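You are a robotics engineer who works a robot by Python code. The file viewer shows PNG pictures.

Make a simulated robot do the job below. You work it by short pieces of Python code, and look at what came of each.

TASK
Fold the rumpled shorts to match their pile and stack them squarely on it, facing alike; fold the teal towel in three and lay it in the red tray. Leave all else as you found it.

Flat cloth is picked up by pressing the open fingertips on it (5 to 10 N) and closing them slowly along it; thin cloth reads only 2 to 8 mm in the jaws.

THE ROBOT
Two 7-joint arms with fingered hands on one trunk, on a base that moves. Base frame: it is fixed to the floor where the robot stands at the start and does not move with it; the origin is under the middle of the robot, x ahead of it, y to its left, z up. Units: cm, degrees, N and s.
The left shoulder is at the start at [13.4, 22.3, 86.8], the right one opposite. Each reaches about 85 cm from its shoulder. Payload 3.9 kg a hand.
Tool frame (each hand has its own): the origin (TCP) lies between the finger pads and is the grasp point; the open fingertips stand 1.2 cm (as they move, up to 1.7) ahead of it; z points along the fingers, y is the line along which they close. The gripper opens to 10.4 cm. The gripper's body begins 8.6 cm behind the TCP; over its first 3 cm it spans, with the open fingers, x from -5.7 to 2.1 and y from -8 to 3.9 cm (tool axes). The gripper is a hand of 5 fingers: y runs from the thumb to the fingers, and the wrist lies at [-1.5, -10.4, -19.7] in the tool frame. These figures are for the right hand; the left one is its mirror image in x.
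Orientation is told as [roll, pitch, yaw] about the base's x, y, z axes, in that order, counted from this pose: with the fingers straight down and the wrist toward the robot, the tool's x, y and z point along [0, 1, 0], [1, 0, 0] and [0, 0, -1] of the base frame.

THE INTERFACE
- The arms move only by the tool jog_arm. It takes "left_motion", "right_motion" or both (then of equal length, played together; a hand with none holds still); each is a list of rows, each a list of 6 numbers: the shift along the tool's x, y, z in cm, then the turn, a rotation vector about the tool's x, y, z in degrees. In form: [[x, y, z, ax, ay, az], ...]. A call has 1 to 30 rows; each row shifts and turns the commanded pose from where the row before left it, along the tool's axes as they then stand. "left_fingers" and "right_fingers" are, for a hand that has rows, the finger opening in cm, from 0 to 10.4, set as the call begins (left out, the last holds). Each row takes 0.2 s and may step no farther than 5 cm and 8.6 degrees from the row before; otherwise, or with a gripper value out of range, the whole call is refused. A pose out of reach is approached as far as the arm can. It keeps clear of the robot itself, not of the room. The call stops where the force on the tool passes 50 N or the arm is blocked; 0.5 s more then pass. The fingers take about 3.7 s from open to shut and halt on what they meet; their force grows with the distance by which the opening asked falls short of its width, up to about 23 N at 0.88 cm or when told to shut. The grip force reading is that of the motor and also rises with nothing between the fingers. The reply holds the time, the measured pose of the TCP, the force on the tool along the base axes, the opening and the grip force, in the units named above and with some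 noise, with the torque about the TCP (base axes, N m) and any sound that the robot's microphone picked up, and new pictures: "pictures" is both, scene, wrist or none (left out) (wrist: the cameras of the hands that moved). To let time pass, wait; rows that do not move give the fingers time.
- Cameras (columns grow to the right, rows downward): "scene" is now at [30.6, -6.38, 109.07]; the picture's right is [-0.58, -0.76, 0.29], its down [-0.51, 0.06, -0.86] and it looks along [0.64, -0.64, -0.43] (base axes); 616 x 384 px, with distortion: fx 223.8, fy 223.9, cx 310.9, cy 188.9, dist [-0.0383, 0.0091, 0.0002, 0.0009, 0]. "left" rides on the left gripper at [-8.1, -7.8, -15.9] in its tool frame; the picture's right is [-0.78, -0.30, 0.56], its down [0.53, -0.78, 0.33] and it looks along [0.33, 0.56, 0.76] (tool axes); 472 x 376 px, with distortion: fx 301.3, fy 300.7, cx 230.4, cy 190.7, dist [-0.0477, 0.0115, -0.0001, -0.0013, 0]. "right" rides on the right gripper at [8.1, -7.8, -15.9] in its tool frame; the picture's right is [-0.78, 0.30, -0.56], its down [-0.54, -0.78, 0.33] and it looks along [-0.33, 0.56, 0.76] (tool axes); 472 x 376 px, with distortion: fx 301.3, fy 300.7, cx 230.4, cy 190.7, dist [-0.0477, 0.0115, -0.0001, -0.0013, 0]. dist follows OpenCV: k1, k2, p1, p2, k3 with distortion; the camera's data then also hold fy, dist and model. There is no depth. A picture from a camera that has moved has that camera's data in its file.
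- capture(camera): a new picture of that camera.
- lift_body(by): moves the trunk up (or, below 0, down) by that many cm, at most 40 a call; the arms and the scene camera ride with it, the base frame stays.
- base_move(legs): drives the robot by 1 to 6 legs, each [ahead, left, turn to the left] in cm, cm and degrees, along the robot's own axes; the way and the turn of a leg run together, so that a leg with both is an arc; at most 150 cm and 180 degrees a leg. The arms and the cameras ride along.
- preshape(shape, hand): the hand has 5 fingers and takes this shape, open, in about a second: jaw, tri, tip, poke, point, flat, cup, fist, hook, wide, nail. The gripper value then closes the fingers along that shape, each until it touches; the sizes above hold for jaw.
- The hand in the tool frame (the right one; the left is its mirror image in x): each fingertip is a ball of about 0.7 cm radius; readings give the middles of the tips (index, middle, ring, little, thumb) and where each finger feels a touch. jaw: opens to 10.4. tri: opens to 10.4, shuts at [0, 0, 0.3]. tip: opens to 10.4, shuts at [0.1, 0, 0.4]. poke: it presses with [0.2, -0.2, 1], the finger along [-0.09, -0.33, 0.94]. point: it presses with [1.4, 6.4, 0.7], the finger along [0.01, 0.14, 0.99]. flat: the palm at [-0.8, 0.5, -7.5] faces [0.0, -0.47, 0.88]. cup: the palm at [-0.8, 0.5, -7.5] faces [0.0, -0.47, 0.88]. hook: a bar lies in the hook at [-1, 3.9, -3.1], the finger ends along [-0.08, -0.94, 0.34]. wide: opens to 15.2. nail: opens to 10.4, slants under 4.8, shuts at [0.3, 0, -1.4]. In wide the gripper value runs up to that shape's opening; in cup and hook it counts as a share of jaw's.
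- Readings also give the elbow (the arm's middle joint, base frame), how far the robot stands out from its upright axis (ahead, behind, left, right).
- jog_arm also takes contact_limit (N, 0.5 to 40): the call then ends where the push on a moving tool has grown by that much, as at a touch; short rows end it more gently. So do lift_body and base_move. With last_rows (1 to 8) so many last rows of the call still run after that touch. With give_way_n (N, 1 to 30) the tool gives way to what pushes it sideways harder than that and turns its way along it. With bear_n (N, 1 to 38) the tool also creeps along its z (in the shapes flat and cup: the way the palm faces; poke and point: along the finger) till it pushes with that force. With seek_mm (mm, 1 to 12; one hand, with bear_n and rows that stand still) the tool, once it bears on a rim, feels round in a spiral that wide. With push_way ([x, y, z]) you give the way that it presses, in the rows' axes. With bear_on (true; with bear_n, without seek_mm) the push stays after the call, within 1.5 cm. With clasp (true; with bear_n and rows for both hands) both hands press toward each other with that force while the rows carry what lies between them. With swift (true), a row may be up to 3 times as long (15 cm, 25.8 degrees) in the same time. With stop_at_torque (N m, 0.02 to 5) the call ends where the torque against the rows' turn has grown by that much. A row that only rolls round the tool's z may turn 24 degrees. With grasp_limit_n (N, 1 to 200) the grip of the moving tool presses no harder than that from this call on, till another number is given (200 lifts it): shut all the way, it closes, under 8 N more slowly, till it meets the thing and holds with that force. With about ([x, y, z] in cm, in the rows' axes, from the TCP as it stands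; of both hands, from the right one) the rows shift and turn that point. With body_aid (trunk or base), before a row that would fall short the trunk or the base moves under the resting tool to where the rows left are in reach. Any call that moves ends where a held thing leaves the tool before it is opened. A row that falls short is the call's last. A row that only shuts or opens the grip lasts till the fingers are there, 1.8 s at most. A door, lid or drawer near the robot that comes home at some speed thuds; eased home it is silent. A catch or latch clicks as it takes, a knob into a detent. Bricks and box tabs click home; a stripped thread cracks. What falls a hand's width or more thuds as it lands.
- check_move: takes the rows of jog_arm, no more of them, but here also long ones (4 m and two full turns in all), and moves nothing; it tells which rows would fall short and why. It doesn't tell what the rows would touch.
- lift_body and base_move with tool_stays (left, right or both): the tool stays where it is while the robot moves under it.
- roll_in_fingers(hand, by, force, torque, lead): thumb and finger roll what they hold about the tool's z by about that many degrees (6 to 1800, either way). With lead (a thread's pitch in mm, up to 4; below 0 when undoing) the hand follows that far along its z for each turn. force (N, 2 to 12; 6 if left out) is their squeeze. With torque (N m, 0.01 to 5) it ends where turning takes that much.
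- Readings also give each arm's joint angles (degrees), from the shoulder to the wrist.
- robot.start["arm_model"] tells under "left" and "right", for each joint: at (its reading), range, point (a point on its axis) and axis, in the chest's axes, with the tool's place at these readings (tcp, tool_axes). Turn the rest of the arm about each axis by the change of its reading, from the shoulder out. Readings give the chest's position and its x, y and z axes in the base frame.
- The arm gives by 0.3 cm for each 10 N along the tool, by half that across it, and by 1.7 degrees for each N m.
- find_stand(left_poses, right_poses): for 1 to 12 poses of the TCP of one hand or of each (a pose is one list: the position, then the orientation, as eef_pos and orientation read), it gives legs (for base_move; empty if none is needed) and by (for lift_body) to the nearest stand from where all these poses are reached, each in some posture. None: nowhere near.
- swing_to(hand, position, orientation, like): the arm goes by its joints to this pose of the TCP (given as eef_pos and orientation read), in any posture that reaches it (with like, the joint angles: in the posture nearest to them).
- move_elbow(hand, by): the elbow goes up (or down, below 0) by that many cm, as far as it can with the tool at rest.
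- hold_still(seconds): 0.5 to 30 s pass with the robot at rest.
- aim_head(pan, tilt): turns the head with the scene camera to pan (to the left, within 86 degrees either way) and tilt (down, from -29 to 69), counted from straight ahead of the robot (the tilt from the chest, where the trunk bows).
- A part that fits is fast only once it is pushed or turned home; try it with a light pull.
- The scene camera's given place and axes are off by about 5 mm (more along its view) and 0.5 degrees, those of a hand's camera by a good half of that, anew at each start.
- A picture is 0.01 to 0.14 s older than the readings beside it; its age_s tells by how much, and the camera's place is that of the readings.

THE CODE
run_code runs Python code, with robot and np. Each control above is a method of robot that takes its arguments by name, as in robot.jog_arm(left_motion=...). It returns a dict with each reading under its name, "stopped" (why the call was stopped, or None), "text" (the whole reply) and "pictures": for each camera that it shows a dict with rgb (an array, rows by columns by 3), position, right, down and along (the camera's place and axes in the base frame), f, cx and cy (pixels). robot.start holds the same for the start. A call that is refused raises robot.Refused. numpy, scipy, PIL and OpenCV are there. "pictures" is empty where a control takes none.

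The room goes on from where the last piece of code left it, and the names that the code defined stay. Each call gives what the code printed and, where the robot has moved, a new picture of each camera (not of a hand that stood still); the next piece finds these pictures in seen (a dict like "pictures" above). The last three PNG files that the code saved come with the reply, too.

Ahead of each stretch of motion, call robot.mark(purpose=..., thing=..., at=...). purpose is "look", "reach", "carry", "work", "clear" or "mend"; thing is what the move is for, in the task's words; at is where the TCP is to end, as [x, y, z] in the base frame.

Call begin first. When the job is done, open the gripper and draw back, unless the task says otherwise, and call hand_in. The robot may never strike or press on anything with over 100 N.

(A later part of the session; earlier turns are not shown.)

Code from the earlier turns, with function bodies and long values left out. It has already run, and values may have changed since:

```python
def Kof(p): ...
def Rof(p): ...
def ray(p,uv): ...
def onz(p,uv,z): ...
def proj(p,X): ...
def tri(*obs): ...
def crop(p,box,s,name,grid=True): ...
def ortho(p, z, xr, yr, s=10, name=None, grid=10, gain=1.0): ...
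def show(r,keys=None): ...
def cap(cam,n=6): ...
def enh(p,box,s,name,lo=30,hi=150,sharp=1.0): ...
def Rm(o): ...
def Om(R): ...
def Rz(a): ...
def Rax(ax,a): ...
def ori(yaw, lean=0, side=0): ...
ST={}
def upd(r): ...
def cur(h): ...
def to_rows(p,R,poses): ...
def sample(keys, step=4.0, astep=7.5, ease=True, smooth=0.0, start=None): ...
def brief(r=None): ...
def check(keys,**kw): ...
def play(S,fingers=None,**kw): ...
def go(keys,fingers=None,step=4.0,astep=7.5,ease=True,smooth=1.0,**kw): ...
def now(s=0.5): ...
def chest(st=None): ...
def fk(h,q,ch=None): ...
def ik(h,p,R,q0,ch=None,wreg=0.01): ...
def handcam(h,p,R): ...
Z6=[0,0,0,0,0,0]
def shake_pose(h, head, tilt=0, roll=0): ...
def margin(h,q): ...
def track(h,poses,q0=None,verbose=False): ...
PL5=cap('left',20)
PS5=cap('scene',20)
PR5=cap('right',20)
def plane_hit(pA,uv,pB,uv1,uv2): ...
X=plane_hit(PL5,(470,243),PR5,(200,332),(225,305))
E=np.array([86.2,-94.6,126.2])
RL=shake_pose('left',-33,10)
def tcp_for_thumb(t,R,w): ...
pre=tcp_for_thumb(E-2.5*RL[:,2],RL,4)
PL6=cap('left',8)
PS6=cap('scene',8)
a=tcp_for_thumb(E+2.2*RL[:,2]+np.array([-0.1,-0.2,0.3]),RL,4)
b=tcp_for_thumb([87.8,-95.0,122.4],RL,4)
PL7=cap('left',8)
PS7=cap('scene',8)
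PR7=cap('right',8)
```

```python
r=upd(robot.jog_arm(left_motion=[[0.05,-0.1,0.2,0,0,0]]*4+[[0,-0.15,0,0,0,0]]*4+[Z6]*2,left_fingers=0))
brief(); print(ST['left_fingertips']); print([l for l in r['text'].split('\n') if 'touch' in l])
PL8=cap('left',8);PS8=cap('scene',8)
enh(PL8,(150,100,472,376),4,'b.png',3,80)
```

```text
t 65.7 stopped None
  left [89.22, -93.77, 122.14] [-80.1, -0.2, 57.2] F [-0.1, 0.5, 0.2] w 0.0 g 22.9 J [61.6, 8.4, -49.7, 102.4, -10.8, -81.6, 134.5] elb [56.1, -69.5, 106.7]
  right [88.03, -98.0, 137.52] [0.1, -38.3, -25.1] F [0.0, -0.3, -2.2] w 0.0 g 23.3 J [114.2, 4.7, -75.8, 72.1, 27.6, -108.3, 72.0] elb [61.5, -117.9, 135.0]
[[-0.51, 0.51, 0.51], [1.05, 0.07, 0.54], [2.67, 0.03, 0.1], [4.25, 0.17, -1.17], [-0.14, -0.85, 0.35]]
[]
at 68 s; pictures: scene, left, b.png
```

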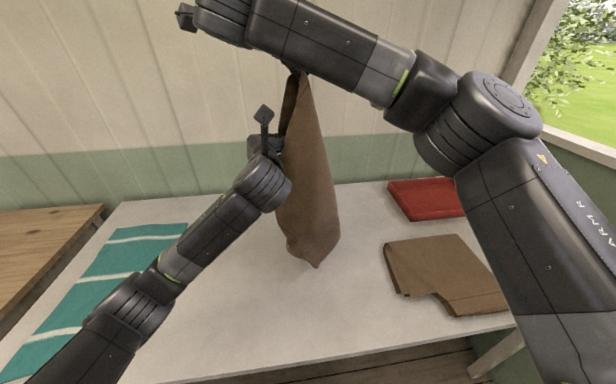

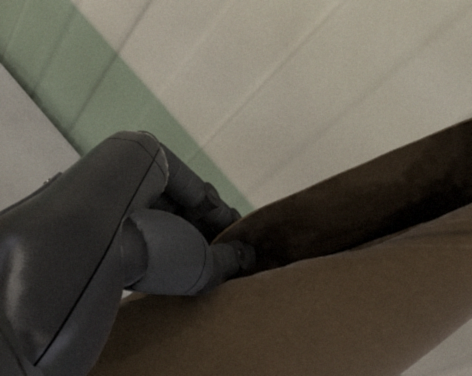

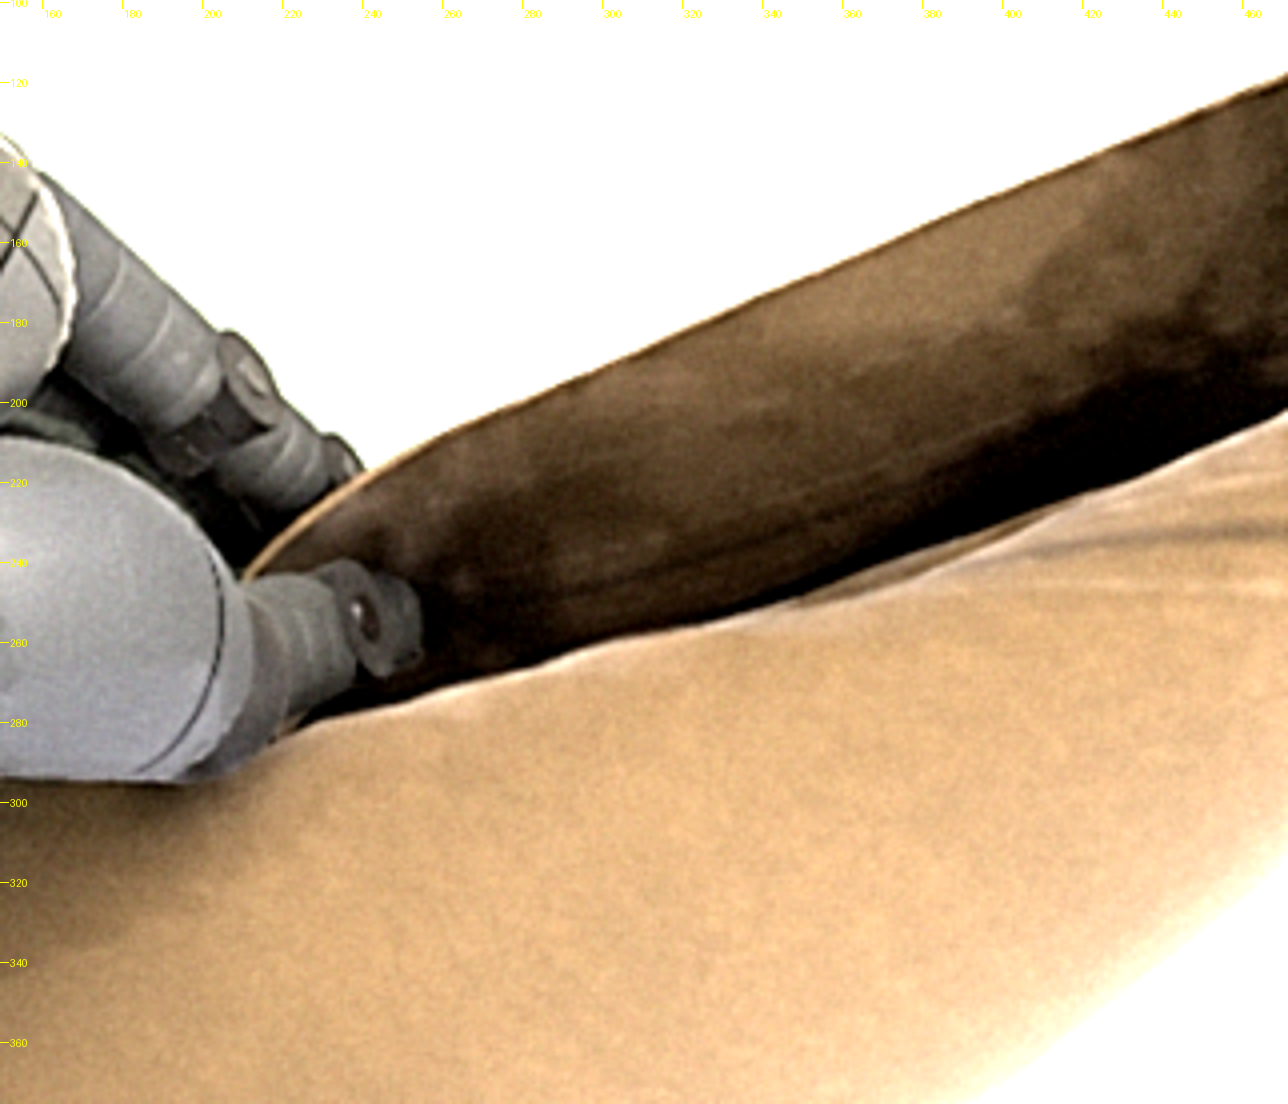

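```python
pl,Rl=cur('left')
K={'left':[([88.5,-91.5,123.5],Rl),([86,-89,132],ori(-40,45))],'right':[([85,-102,133],ori(5,38)),([81,-102.5,127],ori(30,38))]}
check(K); S=sample(K,smooth=2)
for h in S:
    q,w,m=track(h,S[h]); print(h,q.round(0),round(w,1),round(m),fk(h,q)[2][3].round(0),fk(h,q)[2][5].round(0))
print([round(np.linalg.norm(a[0]-b[0]),1) for a,b in zip(S['left'],S['right'])])
print([round(np.linalg.norm(handcam('left',*a)['position']-handcam('right',*b)['position']),1) for a,b in zip(S['left'],S['right'])])
```

```text
19 rows: every row is in reach
left fingertips at the last pose, as now bent (base frame): [[86.2, -89.7, 132.1], [87.0, -88.1, 131.7], [87.8, -86.8, 132.0], [88.3, -85.2, 133.0], [85.8, -88.8, 131.3]]
right fingertips at the last pose, as now bent (base frame): [[81.3, -101.6, 127.0], [81.9, -103.4, 126.8], [82.3, -104.8, 127.0], [82.6, -106.5, 128.1], [80.8, -102.6, 126.4]]
left [ 93.  37. -61.  93.  74. -40.  17.] 0.0 30 [ 53. -55. 123.] [ 71. -74. 139.]
right [101.  50. -73. 118.  50. -57.  56.] 0.0 9 [  56. -141.  126.] [  64. -114.  136.]
[np.float64(15.6), np.float64(15.0), np.float64(14.5), np.float64(14.3), np.float64(14.1), np.float64(13.9), np.float64(13.6), np.float64(13.3), np.float64(13.1), np.float64(12.9), np.float64(12.9), np.float64(13.0), np.float64(13.1), np.float64(13.4), np.float64(13.7), np.float64(14.1), np.float64(14.6), np.float64(15.0), np.float64(15.2)]
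[np.float64(14.2), np.float64(11.6), np.float64(9.3), np.float64(8.4), np.float64(8.8), np.float64(9.0), np.float64(9.2), np.float64(9.5), np.float64(9.9), np.float64(10.5), np.float64(11.3), np.float64(12.2), np.float64(13.2), np.float64(14.3), np.float64(15.5), np.float64(16.8), np.float64(18.1), np.float64(19.2), np.float64(19.7)]
at 68 s; pictures: scene
```

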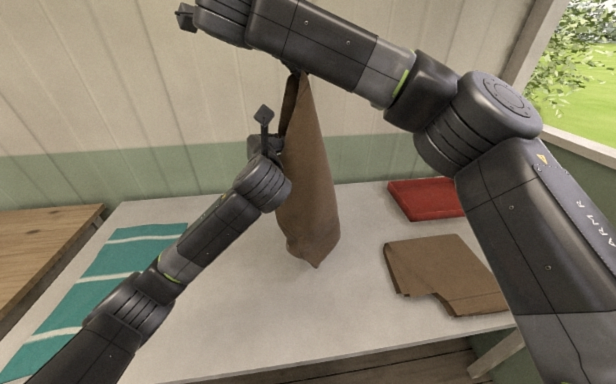

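```python
K={'left':[([88.8,-92.5,123.5],Rl),([86,-89,132],ori(-40,45))],'right':[([86,-100.5,136],ori(12,38)),([81,-102.5,127],ori(35,38))]}
S=sample(K,smooth=2)
print(max(np.linalg.norm(a[0]-b[0]) for a,b in zip(S['left'],S['right'])),min(np.linalg.norm(handcam('left',*a)['position']-handcam('right',*b)['position']) for a,b in zip(S['left'],S['right'])))
robot.mark(purpose="work",thing="rumpled shorts (pass to the left hand)",at=[86,-89,132])
r=play(S); now(0.5); brief()
```

```text
15.853300612406715 10.527286709704825
t 73.4 stopped None
  left [86.05, -89.02, 132.04] [-0.7, -45.1, -39.8] F [-0.6, -1.3, -2.3] w 0.0 g 22.6 J [105.5, 40.6, -80.0, 92.9, 82.0, -28.2, 20.3] elb [50.7, -53.4, 128.6]
  right [80.97, -102.54, 127.13] [0.4, -37.9, 34.6] F [0.4, 1.7, 0.5] w 0.0 g 23.1 J [89.8, 48.3, -59.1, 116.4, 54.8, -58.4, 44.4] elb [56.8, -141.0, 122.2]
at 74 s; pictures: scene, right, left
```

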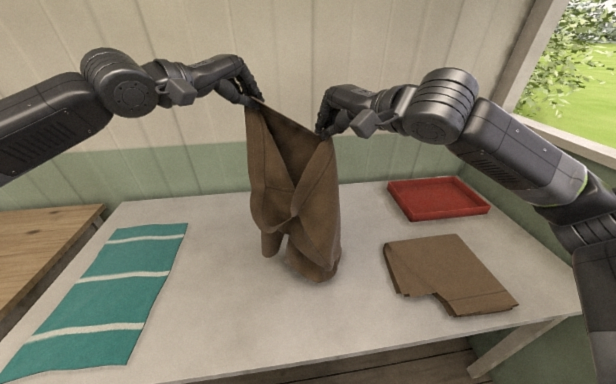

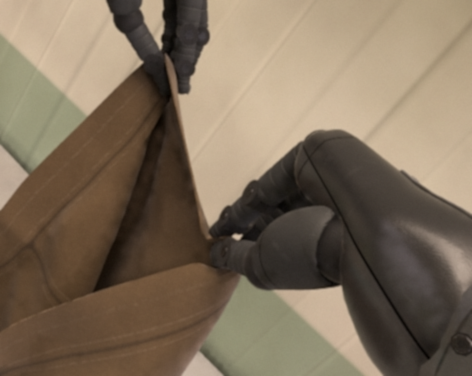

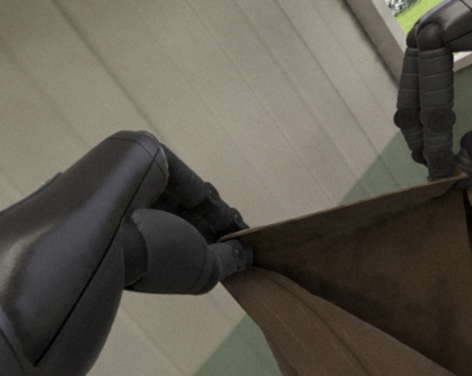

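```python
PL9=cap('left',12);PS9=cap('scene',16);PR9=cap('right',12)
enh(PR9,(0,30,270,376),4,'a.png',3,95)
enh(PS9,(225,85,365,295),6,'c.png',5,100)
enh(PL9,(200,150,472,376),4,'b.png',3,70)
```

```text
at 79 s; pictures: a.png, c.png, b.png
```

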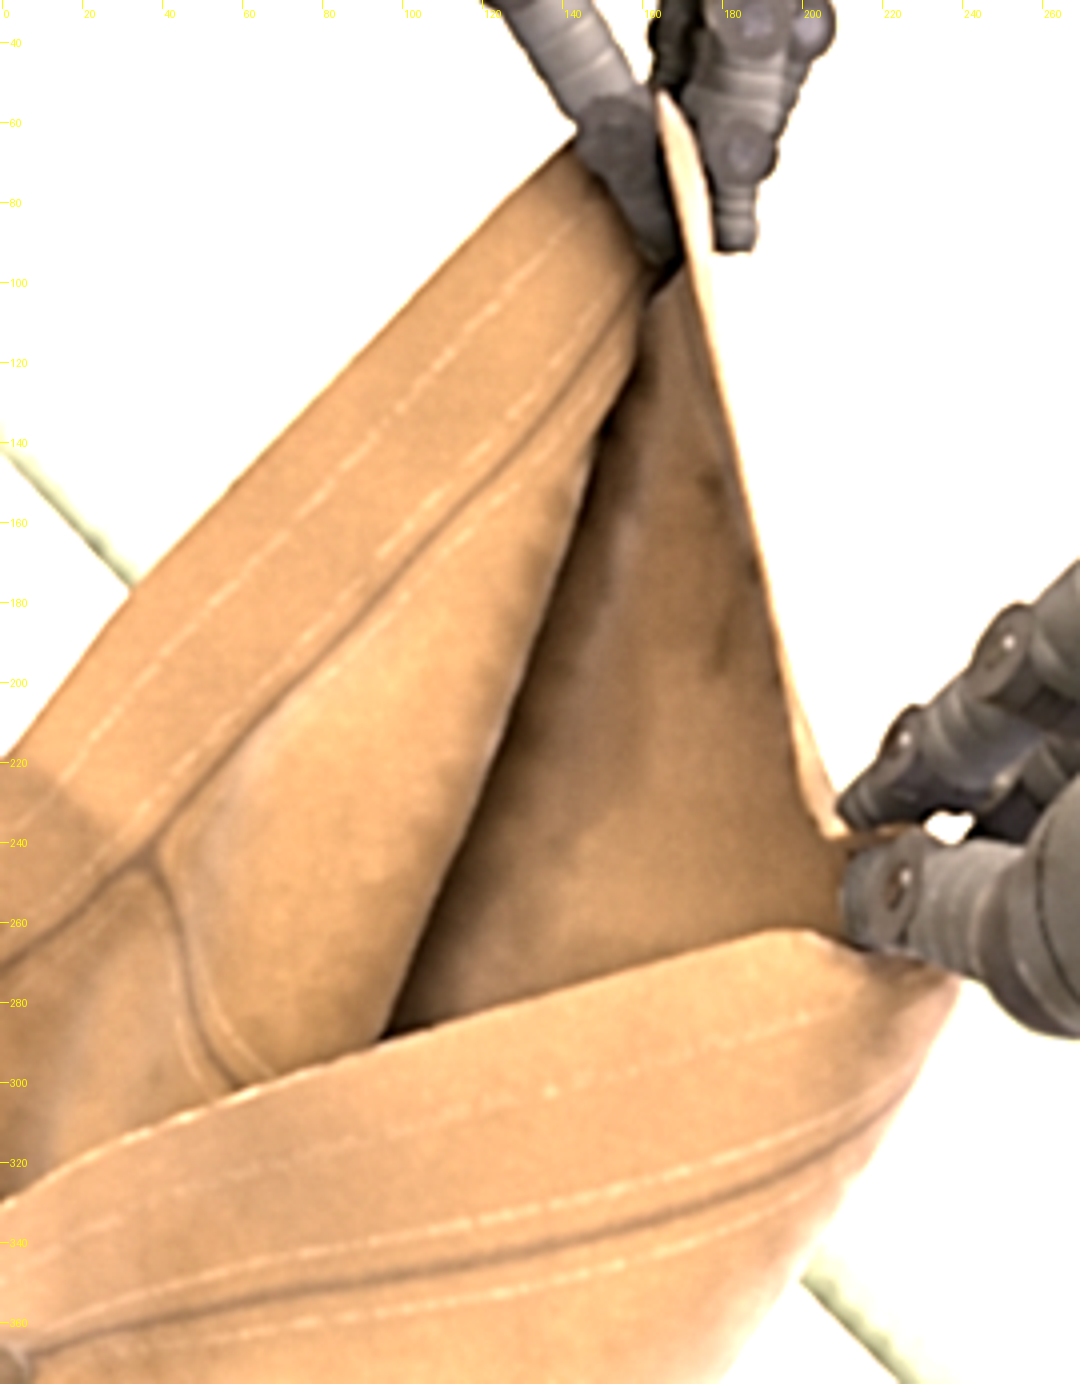

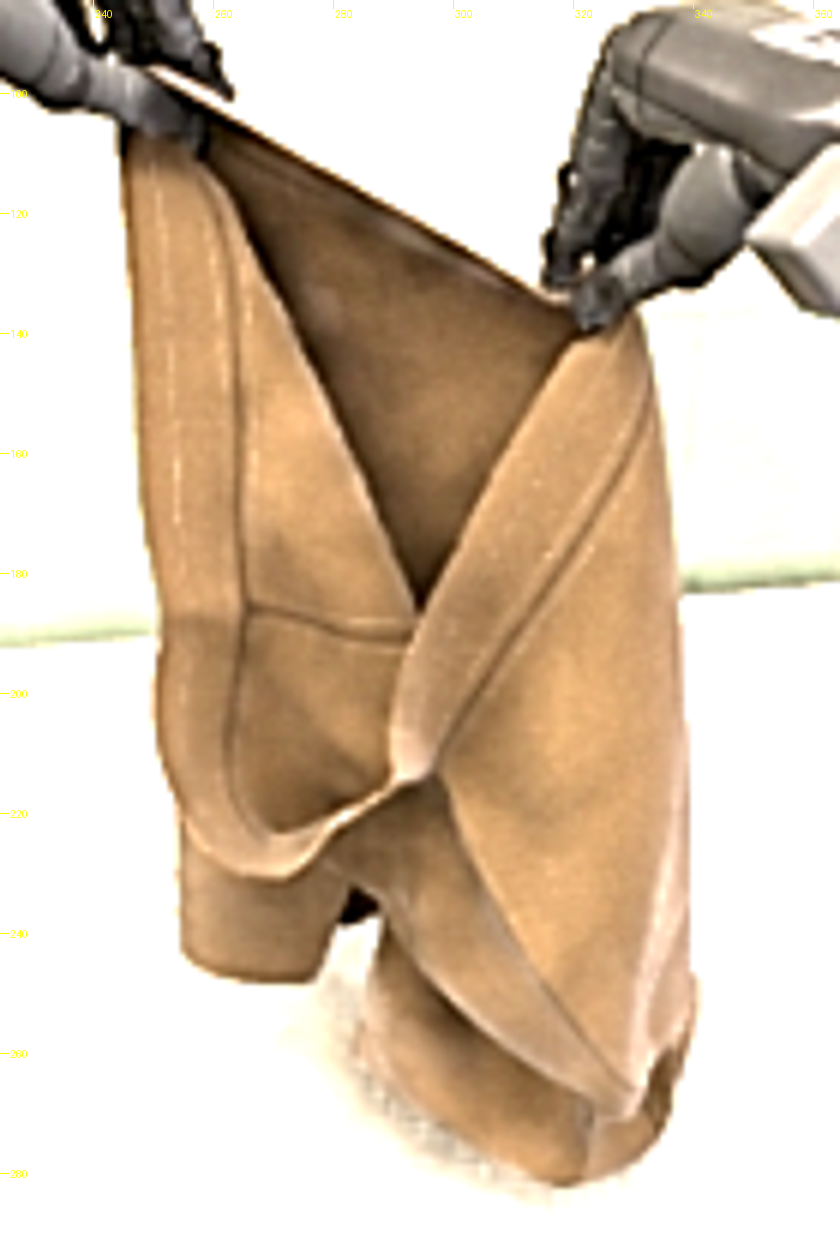

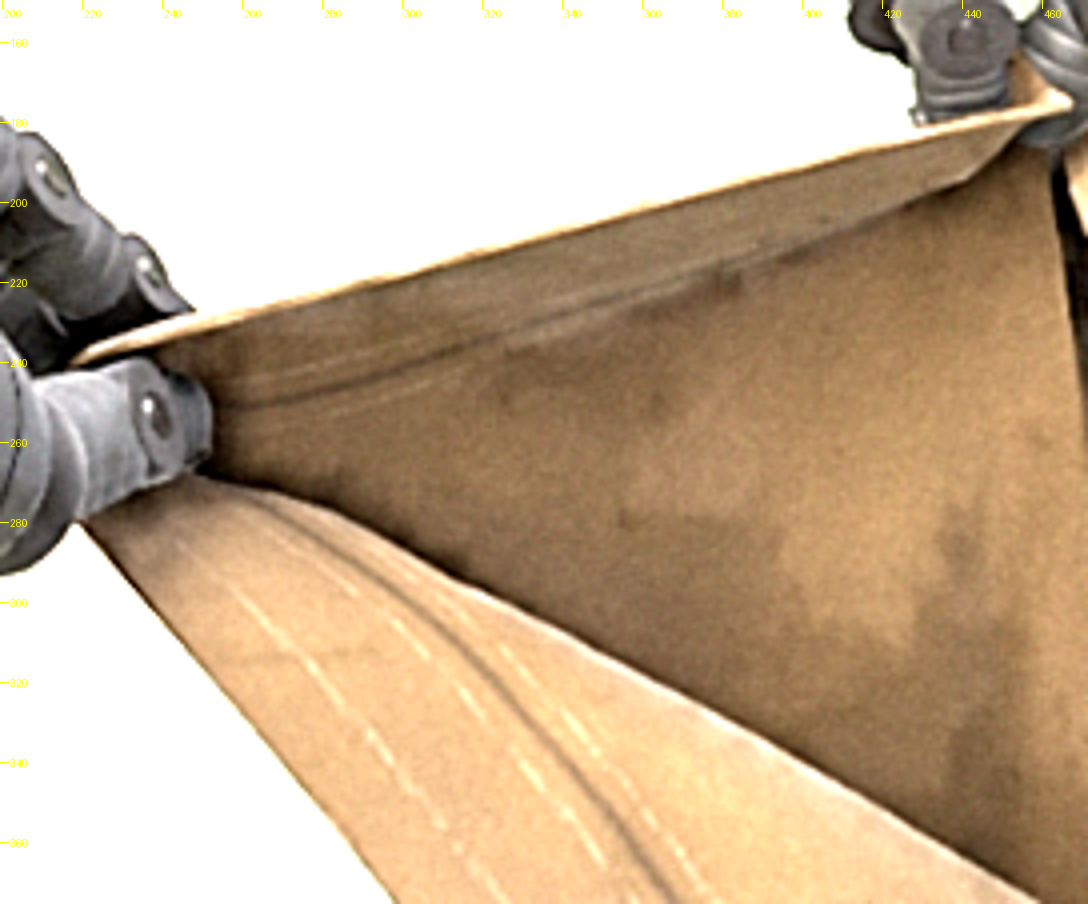

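```python
pr,Rr=cur('right')
K={'right':[(pr-5*Rr[:,2]+[0,-2,0],Rr),([72,-112,114],shake_pose('right',40,30,-35))],'left':[([86,-89,133.5],ori(-40,45)),([85,-88,143],ori(-40,50))]}
check(K); S=sample(K,smooth=2)
for h in S:
    q,w,m=track(h,S[h]); print(h,q.round(0),round(w,1),round(m),fk(h,q)[2][3].round(0),fk(h,q)[2][5].round(0))
print(K['right'][1][1])
for roll in(35,0):
  for hd in (40,60):
    K['right'][1]=([72,-112,112],shake_pose('right',hd,25,roll)); S=sample(K,smooth=2); h='right'
    q,w,m=track(h,S[h]); print(roll,hd,q.round(0),round(w,1),round(m),fk(h,q)[2][3].round(0),fk(h,q)[2][5].round(0))
```

```text
11 rows: right hand would fall short: row 8, 9, 10, 11 (row 8: joint 4 at its end (1 is at the shoulder); short by 1.6 cm and 4.0 degrees; the last pose is in reach with the trunk moved by -25.0 cm; with body_aid the robot looks for a place from which the rows are in reach)
left fingertips at the last pose, as now bent (base frame): [[85.2, -88.7, 143.1], [86.0, -87.2, 142.7], [86.7, -85.8, 143.0], [87.1, -84.1, 143.9], [84.9, -87.8, 142.3]]
right fingertips at the last pose, as now bent (base frame): [[72.8, -111.5, 114.5], [72.4, -112.7, 112.9], [72.2, -113.9, 112.0], [71.6, -115.8, 111.6], [71.8, -111.5, 113.4]]
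right [ 34.  69. -41. 144.  -1. -57. 120.] 3.1 0 [  43. -149.  112.] [  54. -122.  117.]
left [107.  36. -66.  85.  86. -39.  13.] 0.0 52 [ 52. -55. 130.] [ 69. -73. 148.]
[[-0.05  0.75  0.66]
 [ 0.7  -0.44  0.56]
 [ 0.71  0.5  -0.5 ]]
35 40 [  58.   49.  -44.  144.   40. -111.  172.] 0.4 0 [  54. -142.  111.] [  54. -115.  125.]
35 60 [ 60.  69. -48. 142.  54. -77. 157.] 0.0 2 [  46. -149.  116.] [  56. -121.  125.]
0 40 [ 50.  51. -48. 144.  14. -97. 140.] 3.2 0 [  51. -143.  108.] [  55. -115.  120.]
0 60 [ 41.  76. -43. 144.  24. -53. 139.] 0.8 0 [  42. -151.  116.] [  55. -123.  119.]
at 79 s; pictures: scene
```

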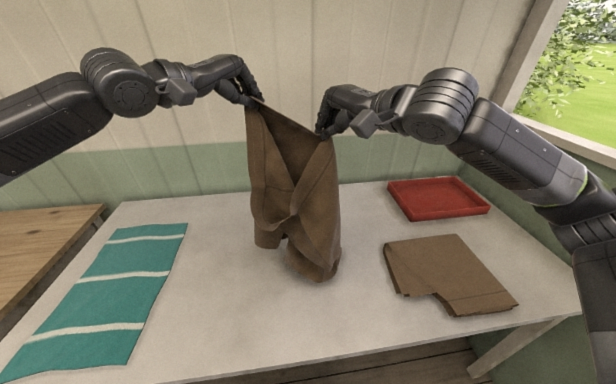

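```python
Rpre=shake_pose('right',50,30,-45)
K={'right':[(pr-4*Rr[:,2]+[0,-2.5,0],Rr),([79,-111,110],Rpre)],'left':[([86,-89,133.5],ori(-40,45)),([88,-88,143],ori(-40,50))]}
check(K); S=sample(K,step=[2,3.5],smooth=2)
for h in S:
    q,w,m=track(h,S[h]); print(h,q.round(0),round(w,1),round(m),fk(h,q)[2][3].round(0),fk(h,q)[2][5].round(0))
robot.mark(purpose="reach",thing="rumpled shorts (right waist corner)",at=[79,-111,110])
r=upd(robot.jog_arm(right_motion=[Z6]*3,right_fingers=4.5))
S=sample(K,step=[2,3.5],smooth=2)
r=play(S); now(1.0); brief()
PL10=cap('left',6);PS10=cap('scene',12);PR10=cap('right',12)
enh(PR10,(0,0,350,376),3,'a.png',3,110)
enh(PS10,(205,35,365,295),5,'c.png',5,110)
```

```text
9 rows: every row is in reach
left fingertips at the last pose, as now bent (base frame): [[88.2, -88.8, 143.1], [89.0, -87.2, 142.7], [89.7, -85.9, 143.0], [90.1, -84.1, 143.9], [87.8, -87.8, 142.4]]
right fingertips at the last pose, as now bent (base frame): [[79.6, -110.2, 110.5], [79.8, -111.7, 109.0], [79.9, -112.9, 108.3], [79.9, -114.9, 108.1], [78.8, -110.6, 109.4]]
right [ 25.  61. -33. 130.  -2. -35. 103.] 0.0 13 [  43. -147.  107.] [  60. -123.  113.]
left [106.  32. -65.  77.  89. -39.   6.] 0.0 52 [ 53. -57. 130.] [ 72. -73. 148.]
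t 85.5 stopped None
  left [87.98, -87.89, 142.99] [0.4, -49.6, -40.2] F [-0.2, 0.3, -2.5] w 0.0 g 23.3 J [111.5, 34.0, -73.1, 77.0, 95.7, -34.4, 5.3] elb [52.0, -56.4, 132.0]
  right [79.08, -110.98, 110.09] [50.6, -37.7, -13.1] F [-0.1, 0.2, 0.7] w 4.47 g 0.1 J [29.7, 63.9, -38.7, 130.2, -5.3, -35.1, 108.7] elb [43.2, -147.8, 108.71]
at 86 s; pictures: scene, right, left, a.png, c.png
```

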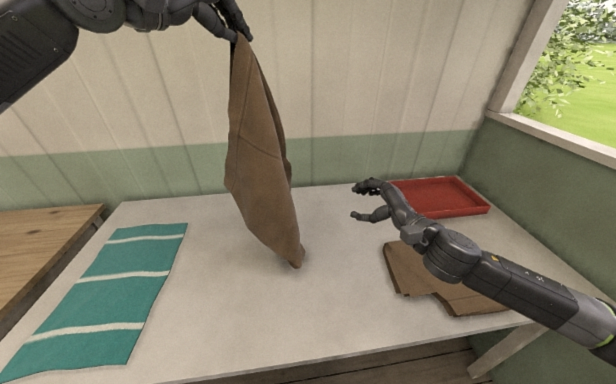

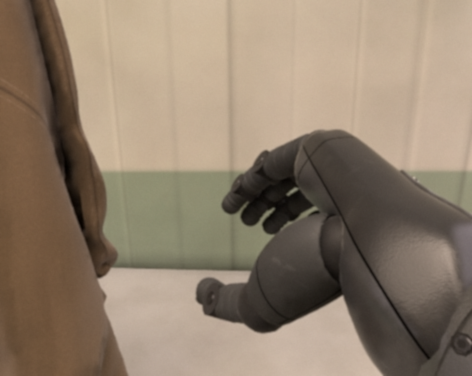

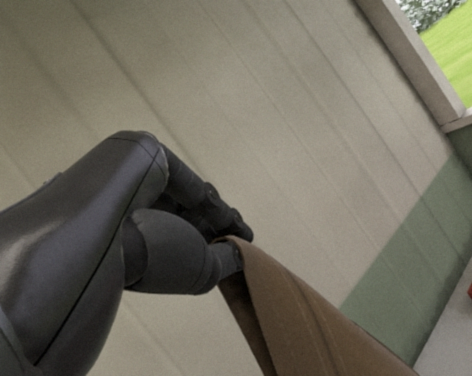

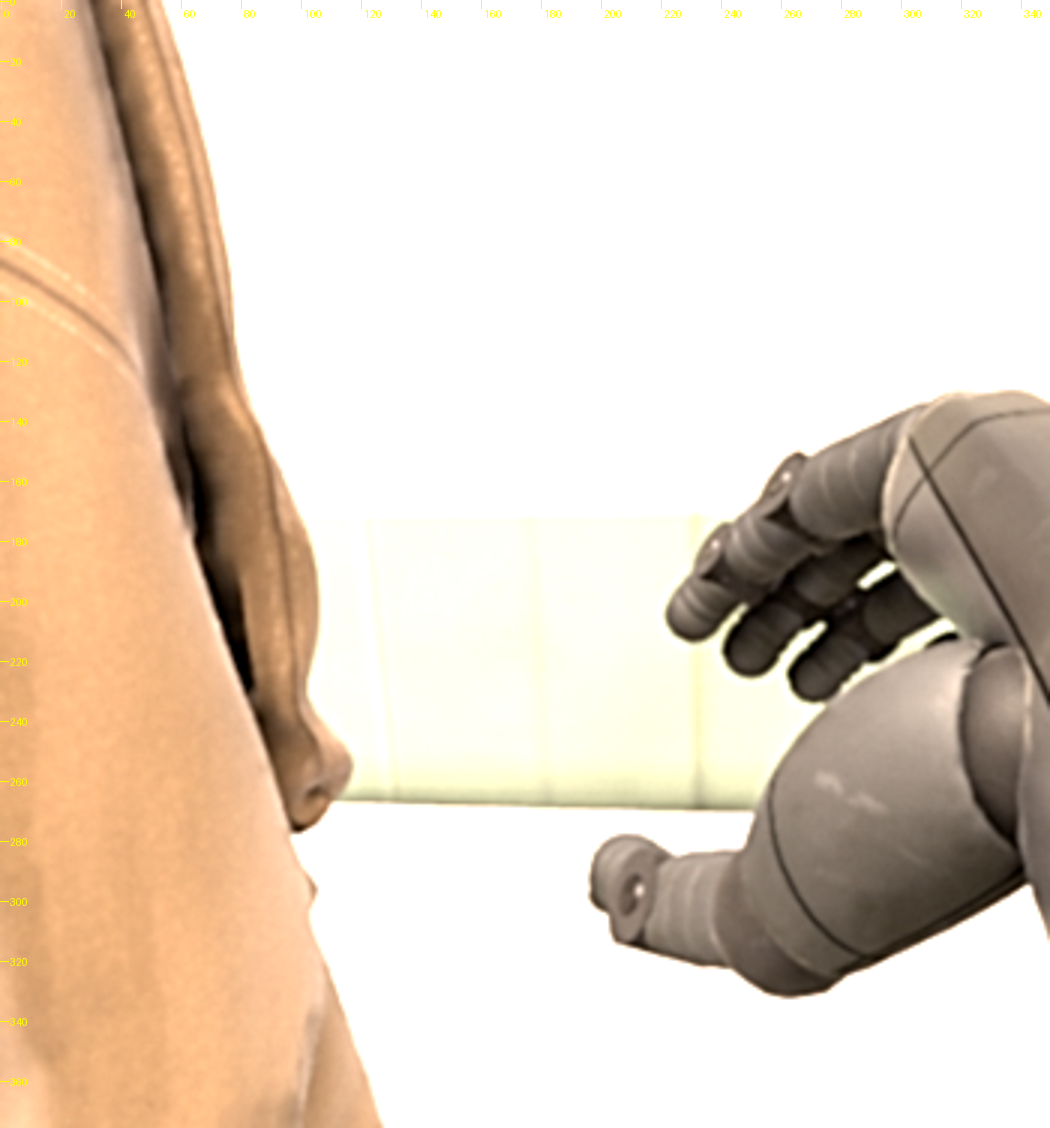

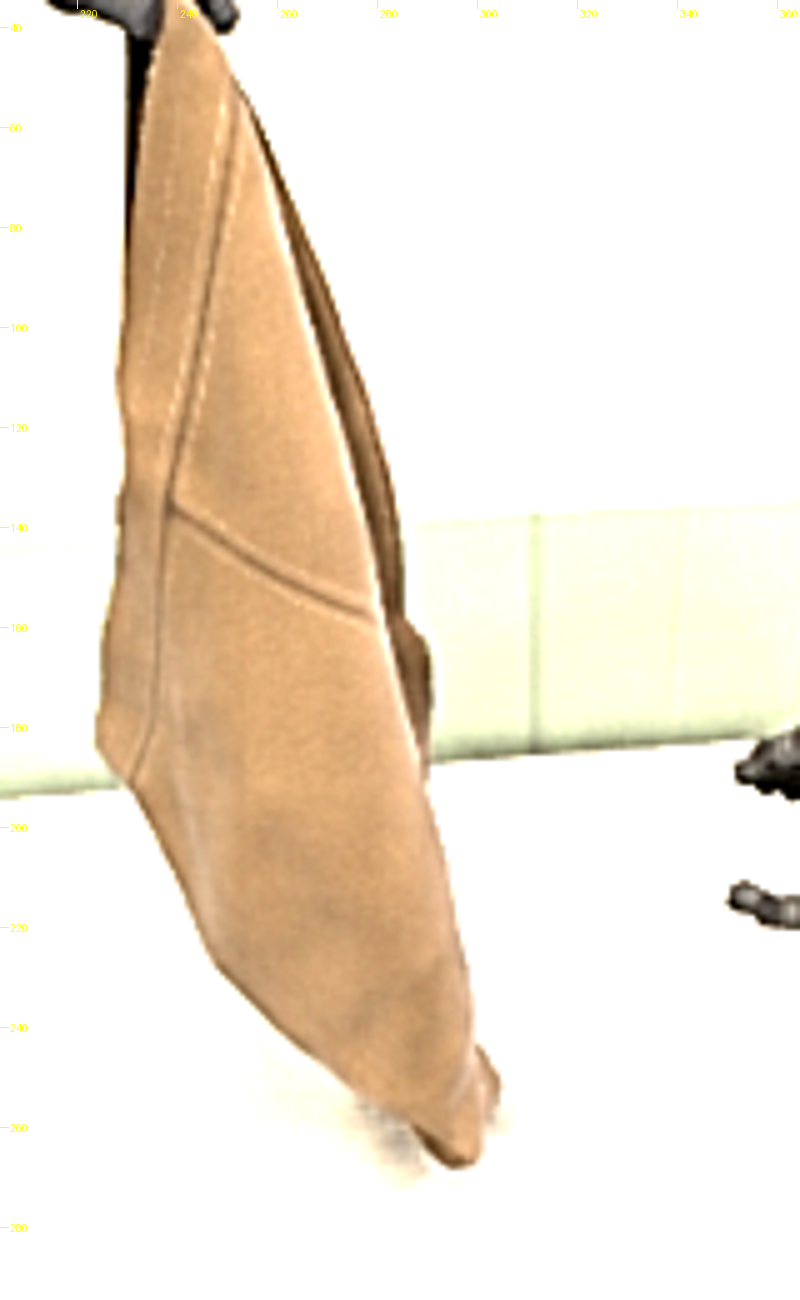

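```python
d=ray(PS10,(227,186))[0];o=np.array(PS10['position'])
for x in(80,84,88): print(o+d*(x-o[0])/d[0])
for (x,y,yaw,lean) in((93,-90,30,45),(93,-94,25,45),(91,-90,36,50),(93,-86,36,45)):
    c=np.array([x,y,106.])+Rz(yaw+40)@np.array([-3,7,0])
    for hd in(yaw-5,yaw+15):
        R=shake_pose('right',hd,10)
        K={'left':[([x,y,143],ori(yaw,lean)),([x,y,143],None)],'right':[(c-9*R[:,2],R),(c,R)]}
        S=sample(K)
        for h in S:
            q,w,m=track(h,S[h]); print(x,y,yaw,hd,h,q.round(0),round(w,1),round(m),fk(h,q)[2][3].round(0),fk(h,q)[2][5].round(0))
        print(robot.check_move(**{h+'_motion':to_rows(*cur(h),S[h]) for h in S})['text'].split('\nleft fingertips')[0])
```

```text
[ 80.   -81.1  114.53]
[ 84.   -79.48 111.77]
[ 88.   -77.86 109.01]
93 -90 30 25 left [121.  -6. -86.  48.  33. -87.  69.] 0.0 17 [ 56. -78. 138.] [ 74. -99. 150.]
93 -90 30 25 right [ 31.  -9. -45.  94. -55. -78. 140.] 0.0 11 [  48. -112.   94.] [ 63. -89. 108.]
every row is in reach
93 -90 30 45 left [121.  -6. -86.  48.  33. -87.  69.] 0.0 17 [ 56. -78. 138.] [ 74. -99. 150.]
93 -90 30 45 right [ 27.  -0. -38. 104. -34. -59. 127.] 0.0 13 [  47. -117.   93.] [ 64. -97. 108.]
every row is in reach
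93 -94 25 20 left [122.  -9. -85.  46.  34. -84.  68.] 0.0 14 [ 55. -80. 138.] [  73. -102.  150.]
93 -94 25 20 right [ 29.  -8. -43.  96. -58. -80. 140.] 0.0 11 [  48. -112.   94.] [ 63. -91. 108.]
every row is in reach
93 -94 25 40 left [122.  -9. -85.  46.  34. -84.  68.] 0.0 14 [ 55. -80. 138.] [  73. -102.  150.]
93 -94 25 40 right [ 25.   1. -36. 107. -37. -62. 127.] 0.0 12 [  46. -118.   92.] [ 64. -98. 108.]
every row is in reach
91 -90 36 31 left [121.  -6. -88.  52.  27. -95.  73.] 0.0 17 [ 56. -78. 138.] [  72. -102.  148.]
91 -90 36 31 right [ 26.  -5. -43. 103. -51. -73. 135.] 0.0 10 [  46. -114.   93.] [ 61. -92. 108.]
every row is in reach
91 -90 36 51 left [121.  -6. -88.  52.  27. -95.  73.] 0.0 17 [ 56. -78. 138.] [  72. -102.  148.]
91 -90 36 51 right [ 24.   3. -36. 110. -26. -55. 120.] 0.0 13 [  46. -119.   92.] [  63. -100.  108.]
every row is in reach
93 -86 36 31 left [121.  -4. -87.  47.  31. -90.  69.] 0.0 19 [ 56. -77. 138.] [ 75. -97. 150.]
93 -86 36 31 right [ 32.  -9. -47.  92. -51. -74. 140.] 0.0 12 [  49. -112.   95.] [ 63. -88. 108.]
every row is in reach
93 -86 36 51 left [121.  -4. -87.  47.  31. -90.  69.] 0.0 19 [ 56. -77. 138.] [ 75. -97. 150.]
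93 -86 36 51 right [ 29.  -1. -39. 101. -29. -55. 125.] 0.0 14 [  48. -117.   93.] [ 65. -96. 108.]
every row is in reach
at 86 s; pictures: scene
```

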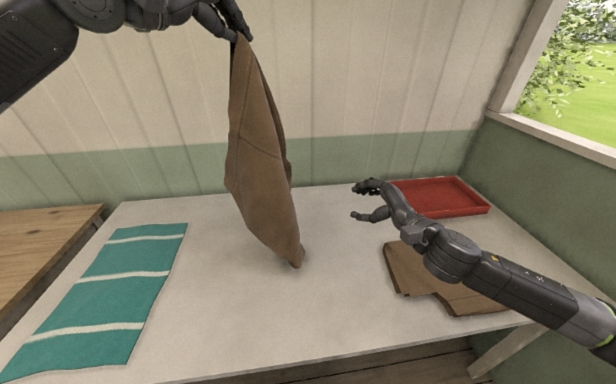

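```python
R=shake_pose('right',35,10)
K={'left':[([92,-91,143],ori(40,47))],'right':[([74.5,-98,111.5],R)]}
check(K)
robot.mark(purpose="reach",thing="rumpled shorts (right waist corner)",at=[83,-92,110])
r=go(K,astep=6); now(1.0); brief()
PS11=cap('scene',12);PR11=cap('right',12);PL11=cap('left',4)
enh(PR11,(0,0,350,376),3,'a.png',3,110)
enh(PS11,(215,35,375,295),5,'c.png',5,110)
```

```text
13 rows: every row is in reach
left fingertips at the last pose, as now bent (base frame): [[92.9, -91.0, 143.1], [91.5, -89.9, 142.8], [90.3, -89.0, 143.0], [88.7, -88.2, 144.0], [91.9, -91.2, 142.4]]
right fingertips at the last pose, as now bent (base frame): [[76.6, -100.1, 112.0], [76.4, -100.4, 110.3], [75.9, -100.8, 108.7], [74.8, -101.7, 107.4], [73.0, -95.3, 111.4]]
t 90.6 stopped None
  left [91.99, -91.05, 143.05] [-0.4, -46.9, 40.2] F [-0.5, -0.2, -3.0] w 0.0 g 22.9 J [124.8, -14.5, -95.5, 36.6, 37.6, -90.9, 72.7] elb [54.3, -83.2, 138.9]
  right [74.6, -98.06, 111.46] [80.3, -0.2, -55.1] F [0.0, 0.3, 0.7] w 4.47 g 0.0 J [24.6, 7.8, -48.4, 132.0, -42.5, -88.5, 125.7] elb [46.3, -121.5, 92.3]
at 93 s; pictures: scene, right, left, a.png, c.png
```

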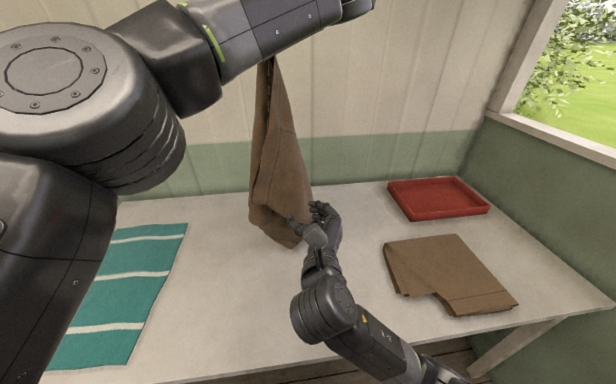

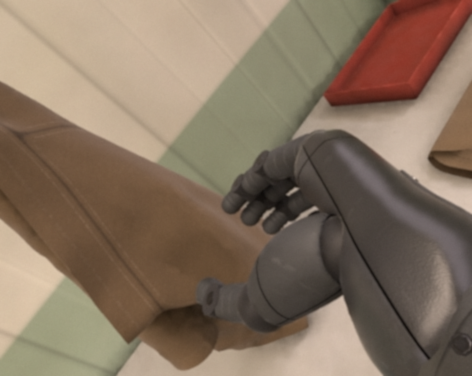

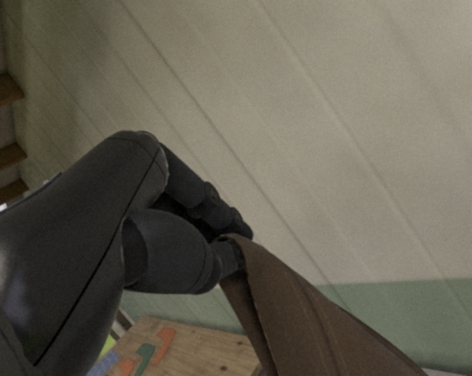

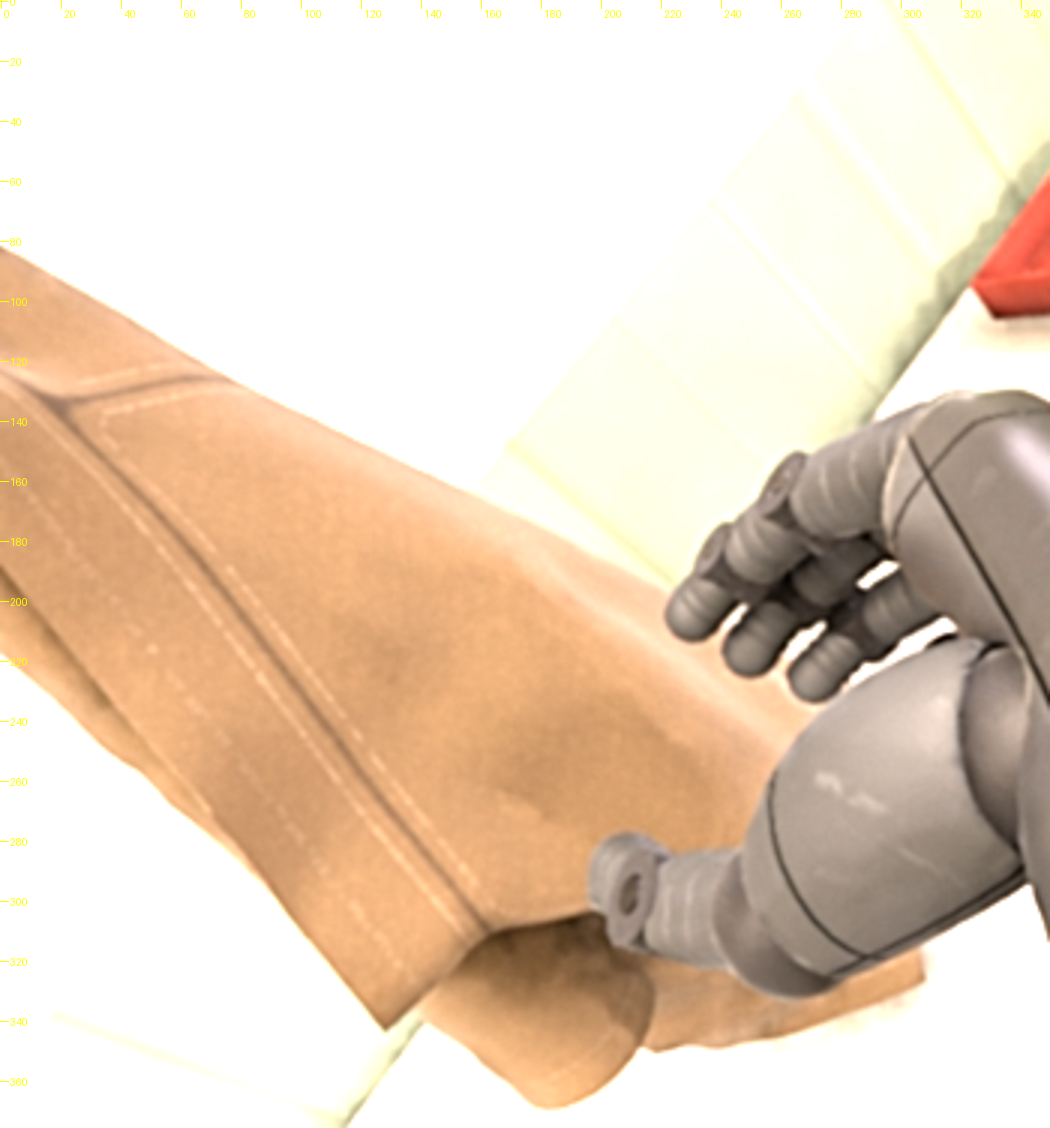

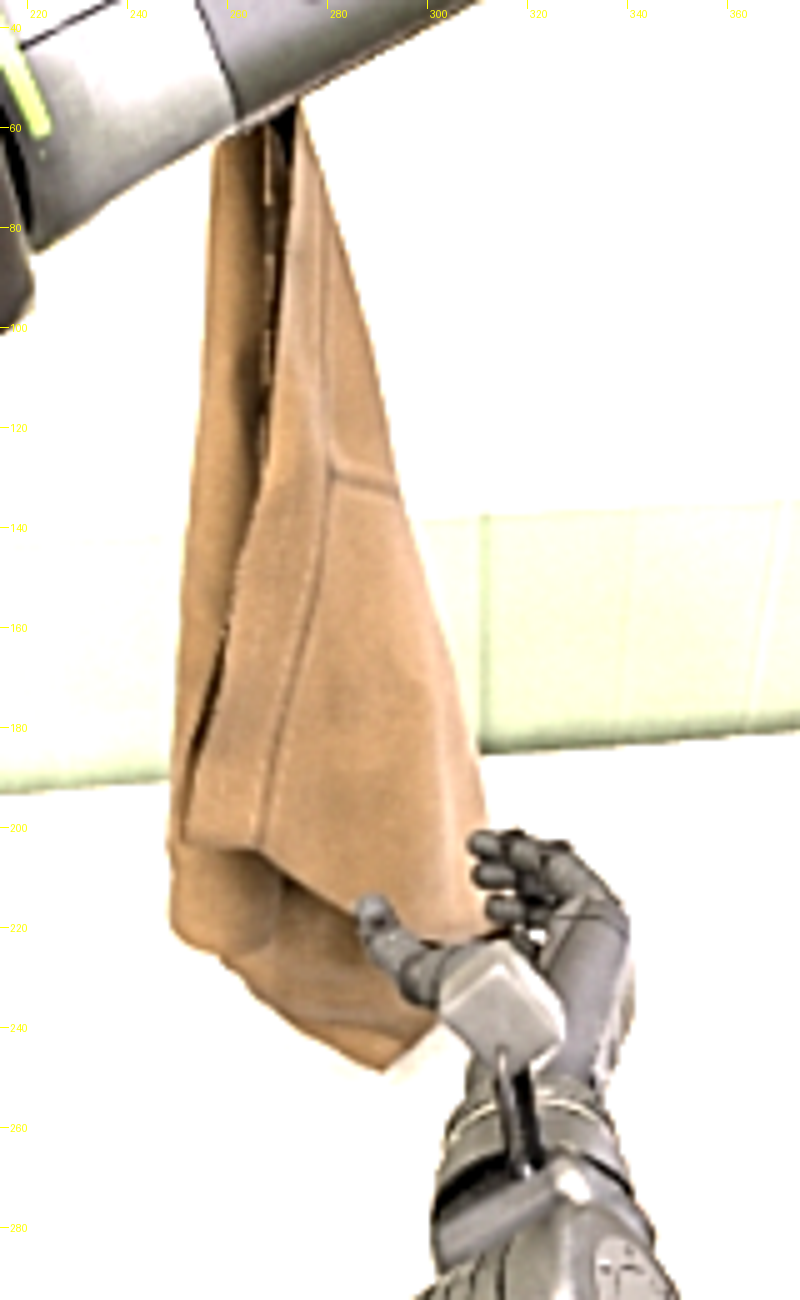

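```python
A,e1=tri((PR11,(128,342)),(PS11,(251.5,202)));B,e2=tri((PR11,(161,311)),(PS11,(266.5,204)));C,e3=tri((PR11,(20,135)),(PS11,(280.5,129)))
print(A,e1,B,e2,C,e3,np.linalg.norm(A-B),np.linalg.norm(B-C))
w=B-A;u=(C-B)/np.linalg.norm(C-B);print(w/np.linalg.norm(w),u,np.degrees(np.arctan2(w[1],w[0])))
print(PR11['position'],PS11['position'])
```

```text
[ 80.98 -85.7  108.88] [0.2, 0.0] [ 80.81 -89.43 108.33] [0.8, 0.3] [ 87.01 -93.83 125.27] [0.4, 0.2] 3.7674781432735127 18.563409393597237
[-0.05 -0.99 -0.15] [ 0.33 -0.24  0.91] -92.63363451174128
[ 58.35 -99.68 122.14] [ 37.22 -98.4  144.11]
at 93 s; pictures: none, as the robot has not moved
```

```python
print(tri((PR11,(307,325)),(PS11,(291,248))))
print(onz(PS11,(291,248),80.3),onz(PS10,(296,268),80.3))
print(tri((PR11,(183,367)),(PS11,(249,220))))
for (p,yaw,lean,side) in(([88,-88,148],55,47,0),([86,-84,148],65,47,0),([84,-82,147],75,40,0),([82,-80,146],90,30,0),([86,-84,149],60,60,0),([82,-78,148],80,50,0)):
    K={'left':[(p,ori(yaw,lean,side))]}; S=sample(K); h='left'
    q,w,m=track(h,S[h]); print(p,yaw,lean,q.round(0),round(w,1),round(m),fk(h,q)[2][3].round(0),fk(h,q)[2][5].round(0))
    print(robot.check_move(**{h+'_motion':to_rows(*cur(h),S[h]) for h in S})['text'].split('\nleft fingertips')[0])
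```

```text
(array([ 90.71, -93.73,  79.23]), [0.6, 0.3])
[[ 89.73 -93.86  80.3 ]] [[ 81.34 -95.67  80.3 ]]
(array([ 85.85, -82.51,  98.2 ]), [0.1, 0.0])
[88, -88, 148] 55 47 [127. -23. -90.  18.  28. -97.  64.] 0.8 0 [ 52. -88. 139.] [  74. -104.  153.]
left hand would fall short: row 2, 3, 4 (row 2: the arm would meet the robot's body; short by 0.8 cm and 2.0 degrees; the last pose is in reach with the trunk moved by 5.0 cm; with body_aid the robot looks for a place from which the rows are in reach)
[86, -84, 148] 65 47 [ 126.  -23.  -91.   14.   24. -102.   63.] 0.7 0 [ 53. -88. 139.] [  75. -102.  153.]
left hand would fall short: row 3, 4, 5 (row 3: the arm would meet the robot's body; short by 2.1 cm and 5.0 degrees; the last pose is in reach with the trunk moved by 5.0 cm; with body_aid the robot looks for a place from which the rows are in reach)
[84, -82, 147] 75 40 [ 127.  -23.  -90.   11.   24. -109.   64.] 1.6 0 [ 52. -88. 139.] [  75. -101.  154.]
left hand would fall short: row 3, 4, 5, 6, 7 (row 3: the arm would meet the robot's body; short by 1.6 cm and 5.0 degrees; no clear posture reaches the last pose from here; it does with the base 10.0 cm ahead and 0.0 to the left; it does with the tool turned by [16.0, -21.0, -14.0] degrees about the base axes; with body_aid the robot looks for a place from which the rows are in reach)
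[82, -80, 146] 90 30 [ 130.  -23. -137.    8.   77. -115.   71.] 3.5 0 [ 52. -87. 139.] [ 76. -98. 156.]
left hand would fall short: row 3, 4, 5, 6, 7, 8, 9 (row 3: the arm would meet the robot's body; short by 2.1 cm and 7.0 degrees; no clear posture reaches the last pose from here; it does with the base 14.1 cm ahead and -14.1 to the left; with body_aid the robot looks for a place from which the rows are in reach)
[86, -84, 149] 60 60 [ 128.  -12.  -99.   41.   24. -107.   71.] 0.0 8 [ 54. -82. 140.] [  74. -103.  150.]
every row is in reach
[82, -78, 148] 80 50 [ 126.  -19.  -99.   16.   22. -113.   63.] 0.0 2 [ 54. -86. 139.] [ 77. -99. 153.]
every row is in reach
at 93 s; pictures: scene
```

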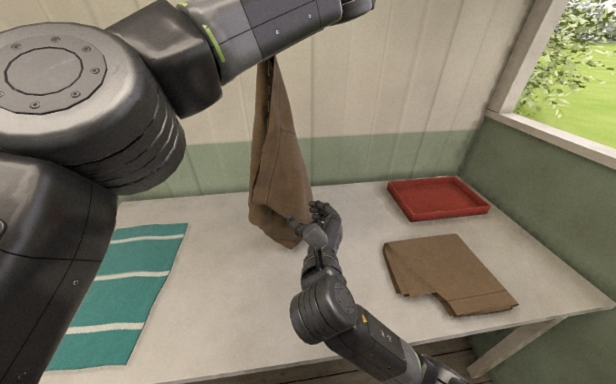

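```python
K={'left':[([89,-89,151],ori(45,60))],'right':[([71.5,-97,119],shake_pose('right',30,10))]}
check(K); S=sample(K)
for h in S:
    q,w,m=track(h,S[h]); print(h,q.round(0),round(w,1),round(m),fk(h,q)[2][3].round(0),fk(h,q)[2][5].round(0))
K={'left':[([90,-89,151],ori(45,60))],'right':[([74.5,-98,118],shake_pose('right',35,10))]}
check(K)
r=go(K,step=2.5); now(1.5); brief()
PS12=cap('scene',12);PR12=cap('right',12)
enh(PR12,(0,0,350,376),3,'a.png',3,110)
enh(PS12,(215,15,375,275),5,'c.png',5,110)
```

```text
4 rows: every row is in reach
left fingertips at the last pose, as now bent (base frame): [[89.9, -88.8, 151.3], [88.3, -88.0, 150.8], [87.1, -87.1, 151.0], [85.3, -86.6, 151.8], [89.1, -89.1, 150.4]]
right fingertips at the last pose, as now bent (base frame): [[73.4, -99.2, 119.5], [73.1, -99.4, 117.8], [72.6, -99.9, 116.2], [71.4, -100.7, 115.0], [70.2, -94.1, 118.9]]
left [128. -14. -95.  38.  26. -93.  70.] 0.0 8 [ 53. -83. 141.] [  72. -104.  152.]
right [ 29. -10. -47. 134. -53. -99. 108.] 0.0 10 [  47. -112.   94.] [ 49. -98. 121.]
4 rows: every row is in reach
left fingertips at the last pose, as now bent (base frame): [[90.9, -88.8, 151.3], [89.3, -88.0, 150.7], [88.1, -87.1, 151.0], [86.3, -86.6, 151.8], [90.1, -89.1, 150.4]]
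right fingertips at the last pose, as now bent (base frame): [[76.6, -100.1, 118.5], [76.4, -100.3, 116.8], [75.9, -100.8, 115.2], [74.7, -101.7, 114.0], [72.9, -95.3, 117.9]]
t 96.0 stopped None
  left [90.0, -88.97, 151.01] [0.0, -59.9, 45.3] F [-0.5, -0.3, -3.1] w 0.0 g 22.6 J [127.8, -16.1, -94.7, 32.6, 25.2, -90.7, 68.6] elb [53.2, -84.1, 140.0]
  right [74.47, -97.96, 118.0] [79.8, 0.1, -55.1] F [0.1, 0.2, 0.6] w 4.47 g 0.1 J [34.4, 1.4, -44.8, 134.4, -37.9, -98.5, 115.8] elb [50.8, -117.5, 95.0]
at 102 s; pictures: scene, right, left, a.png, c.png
```

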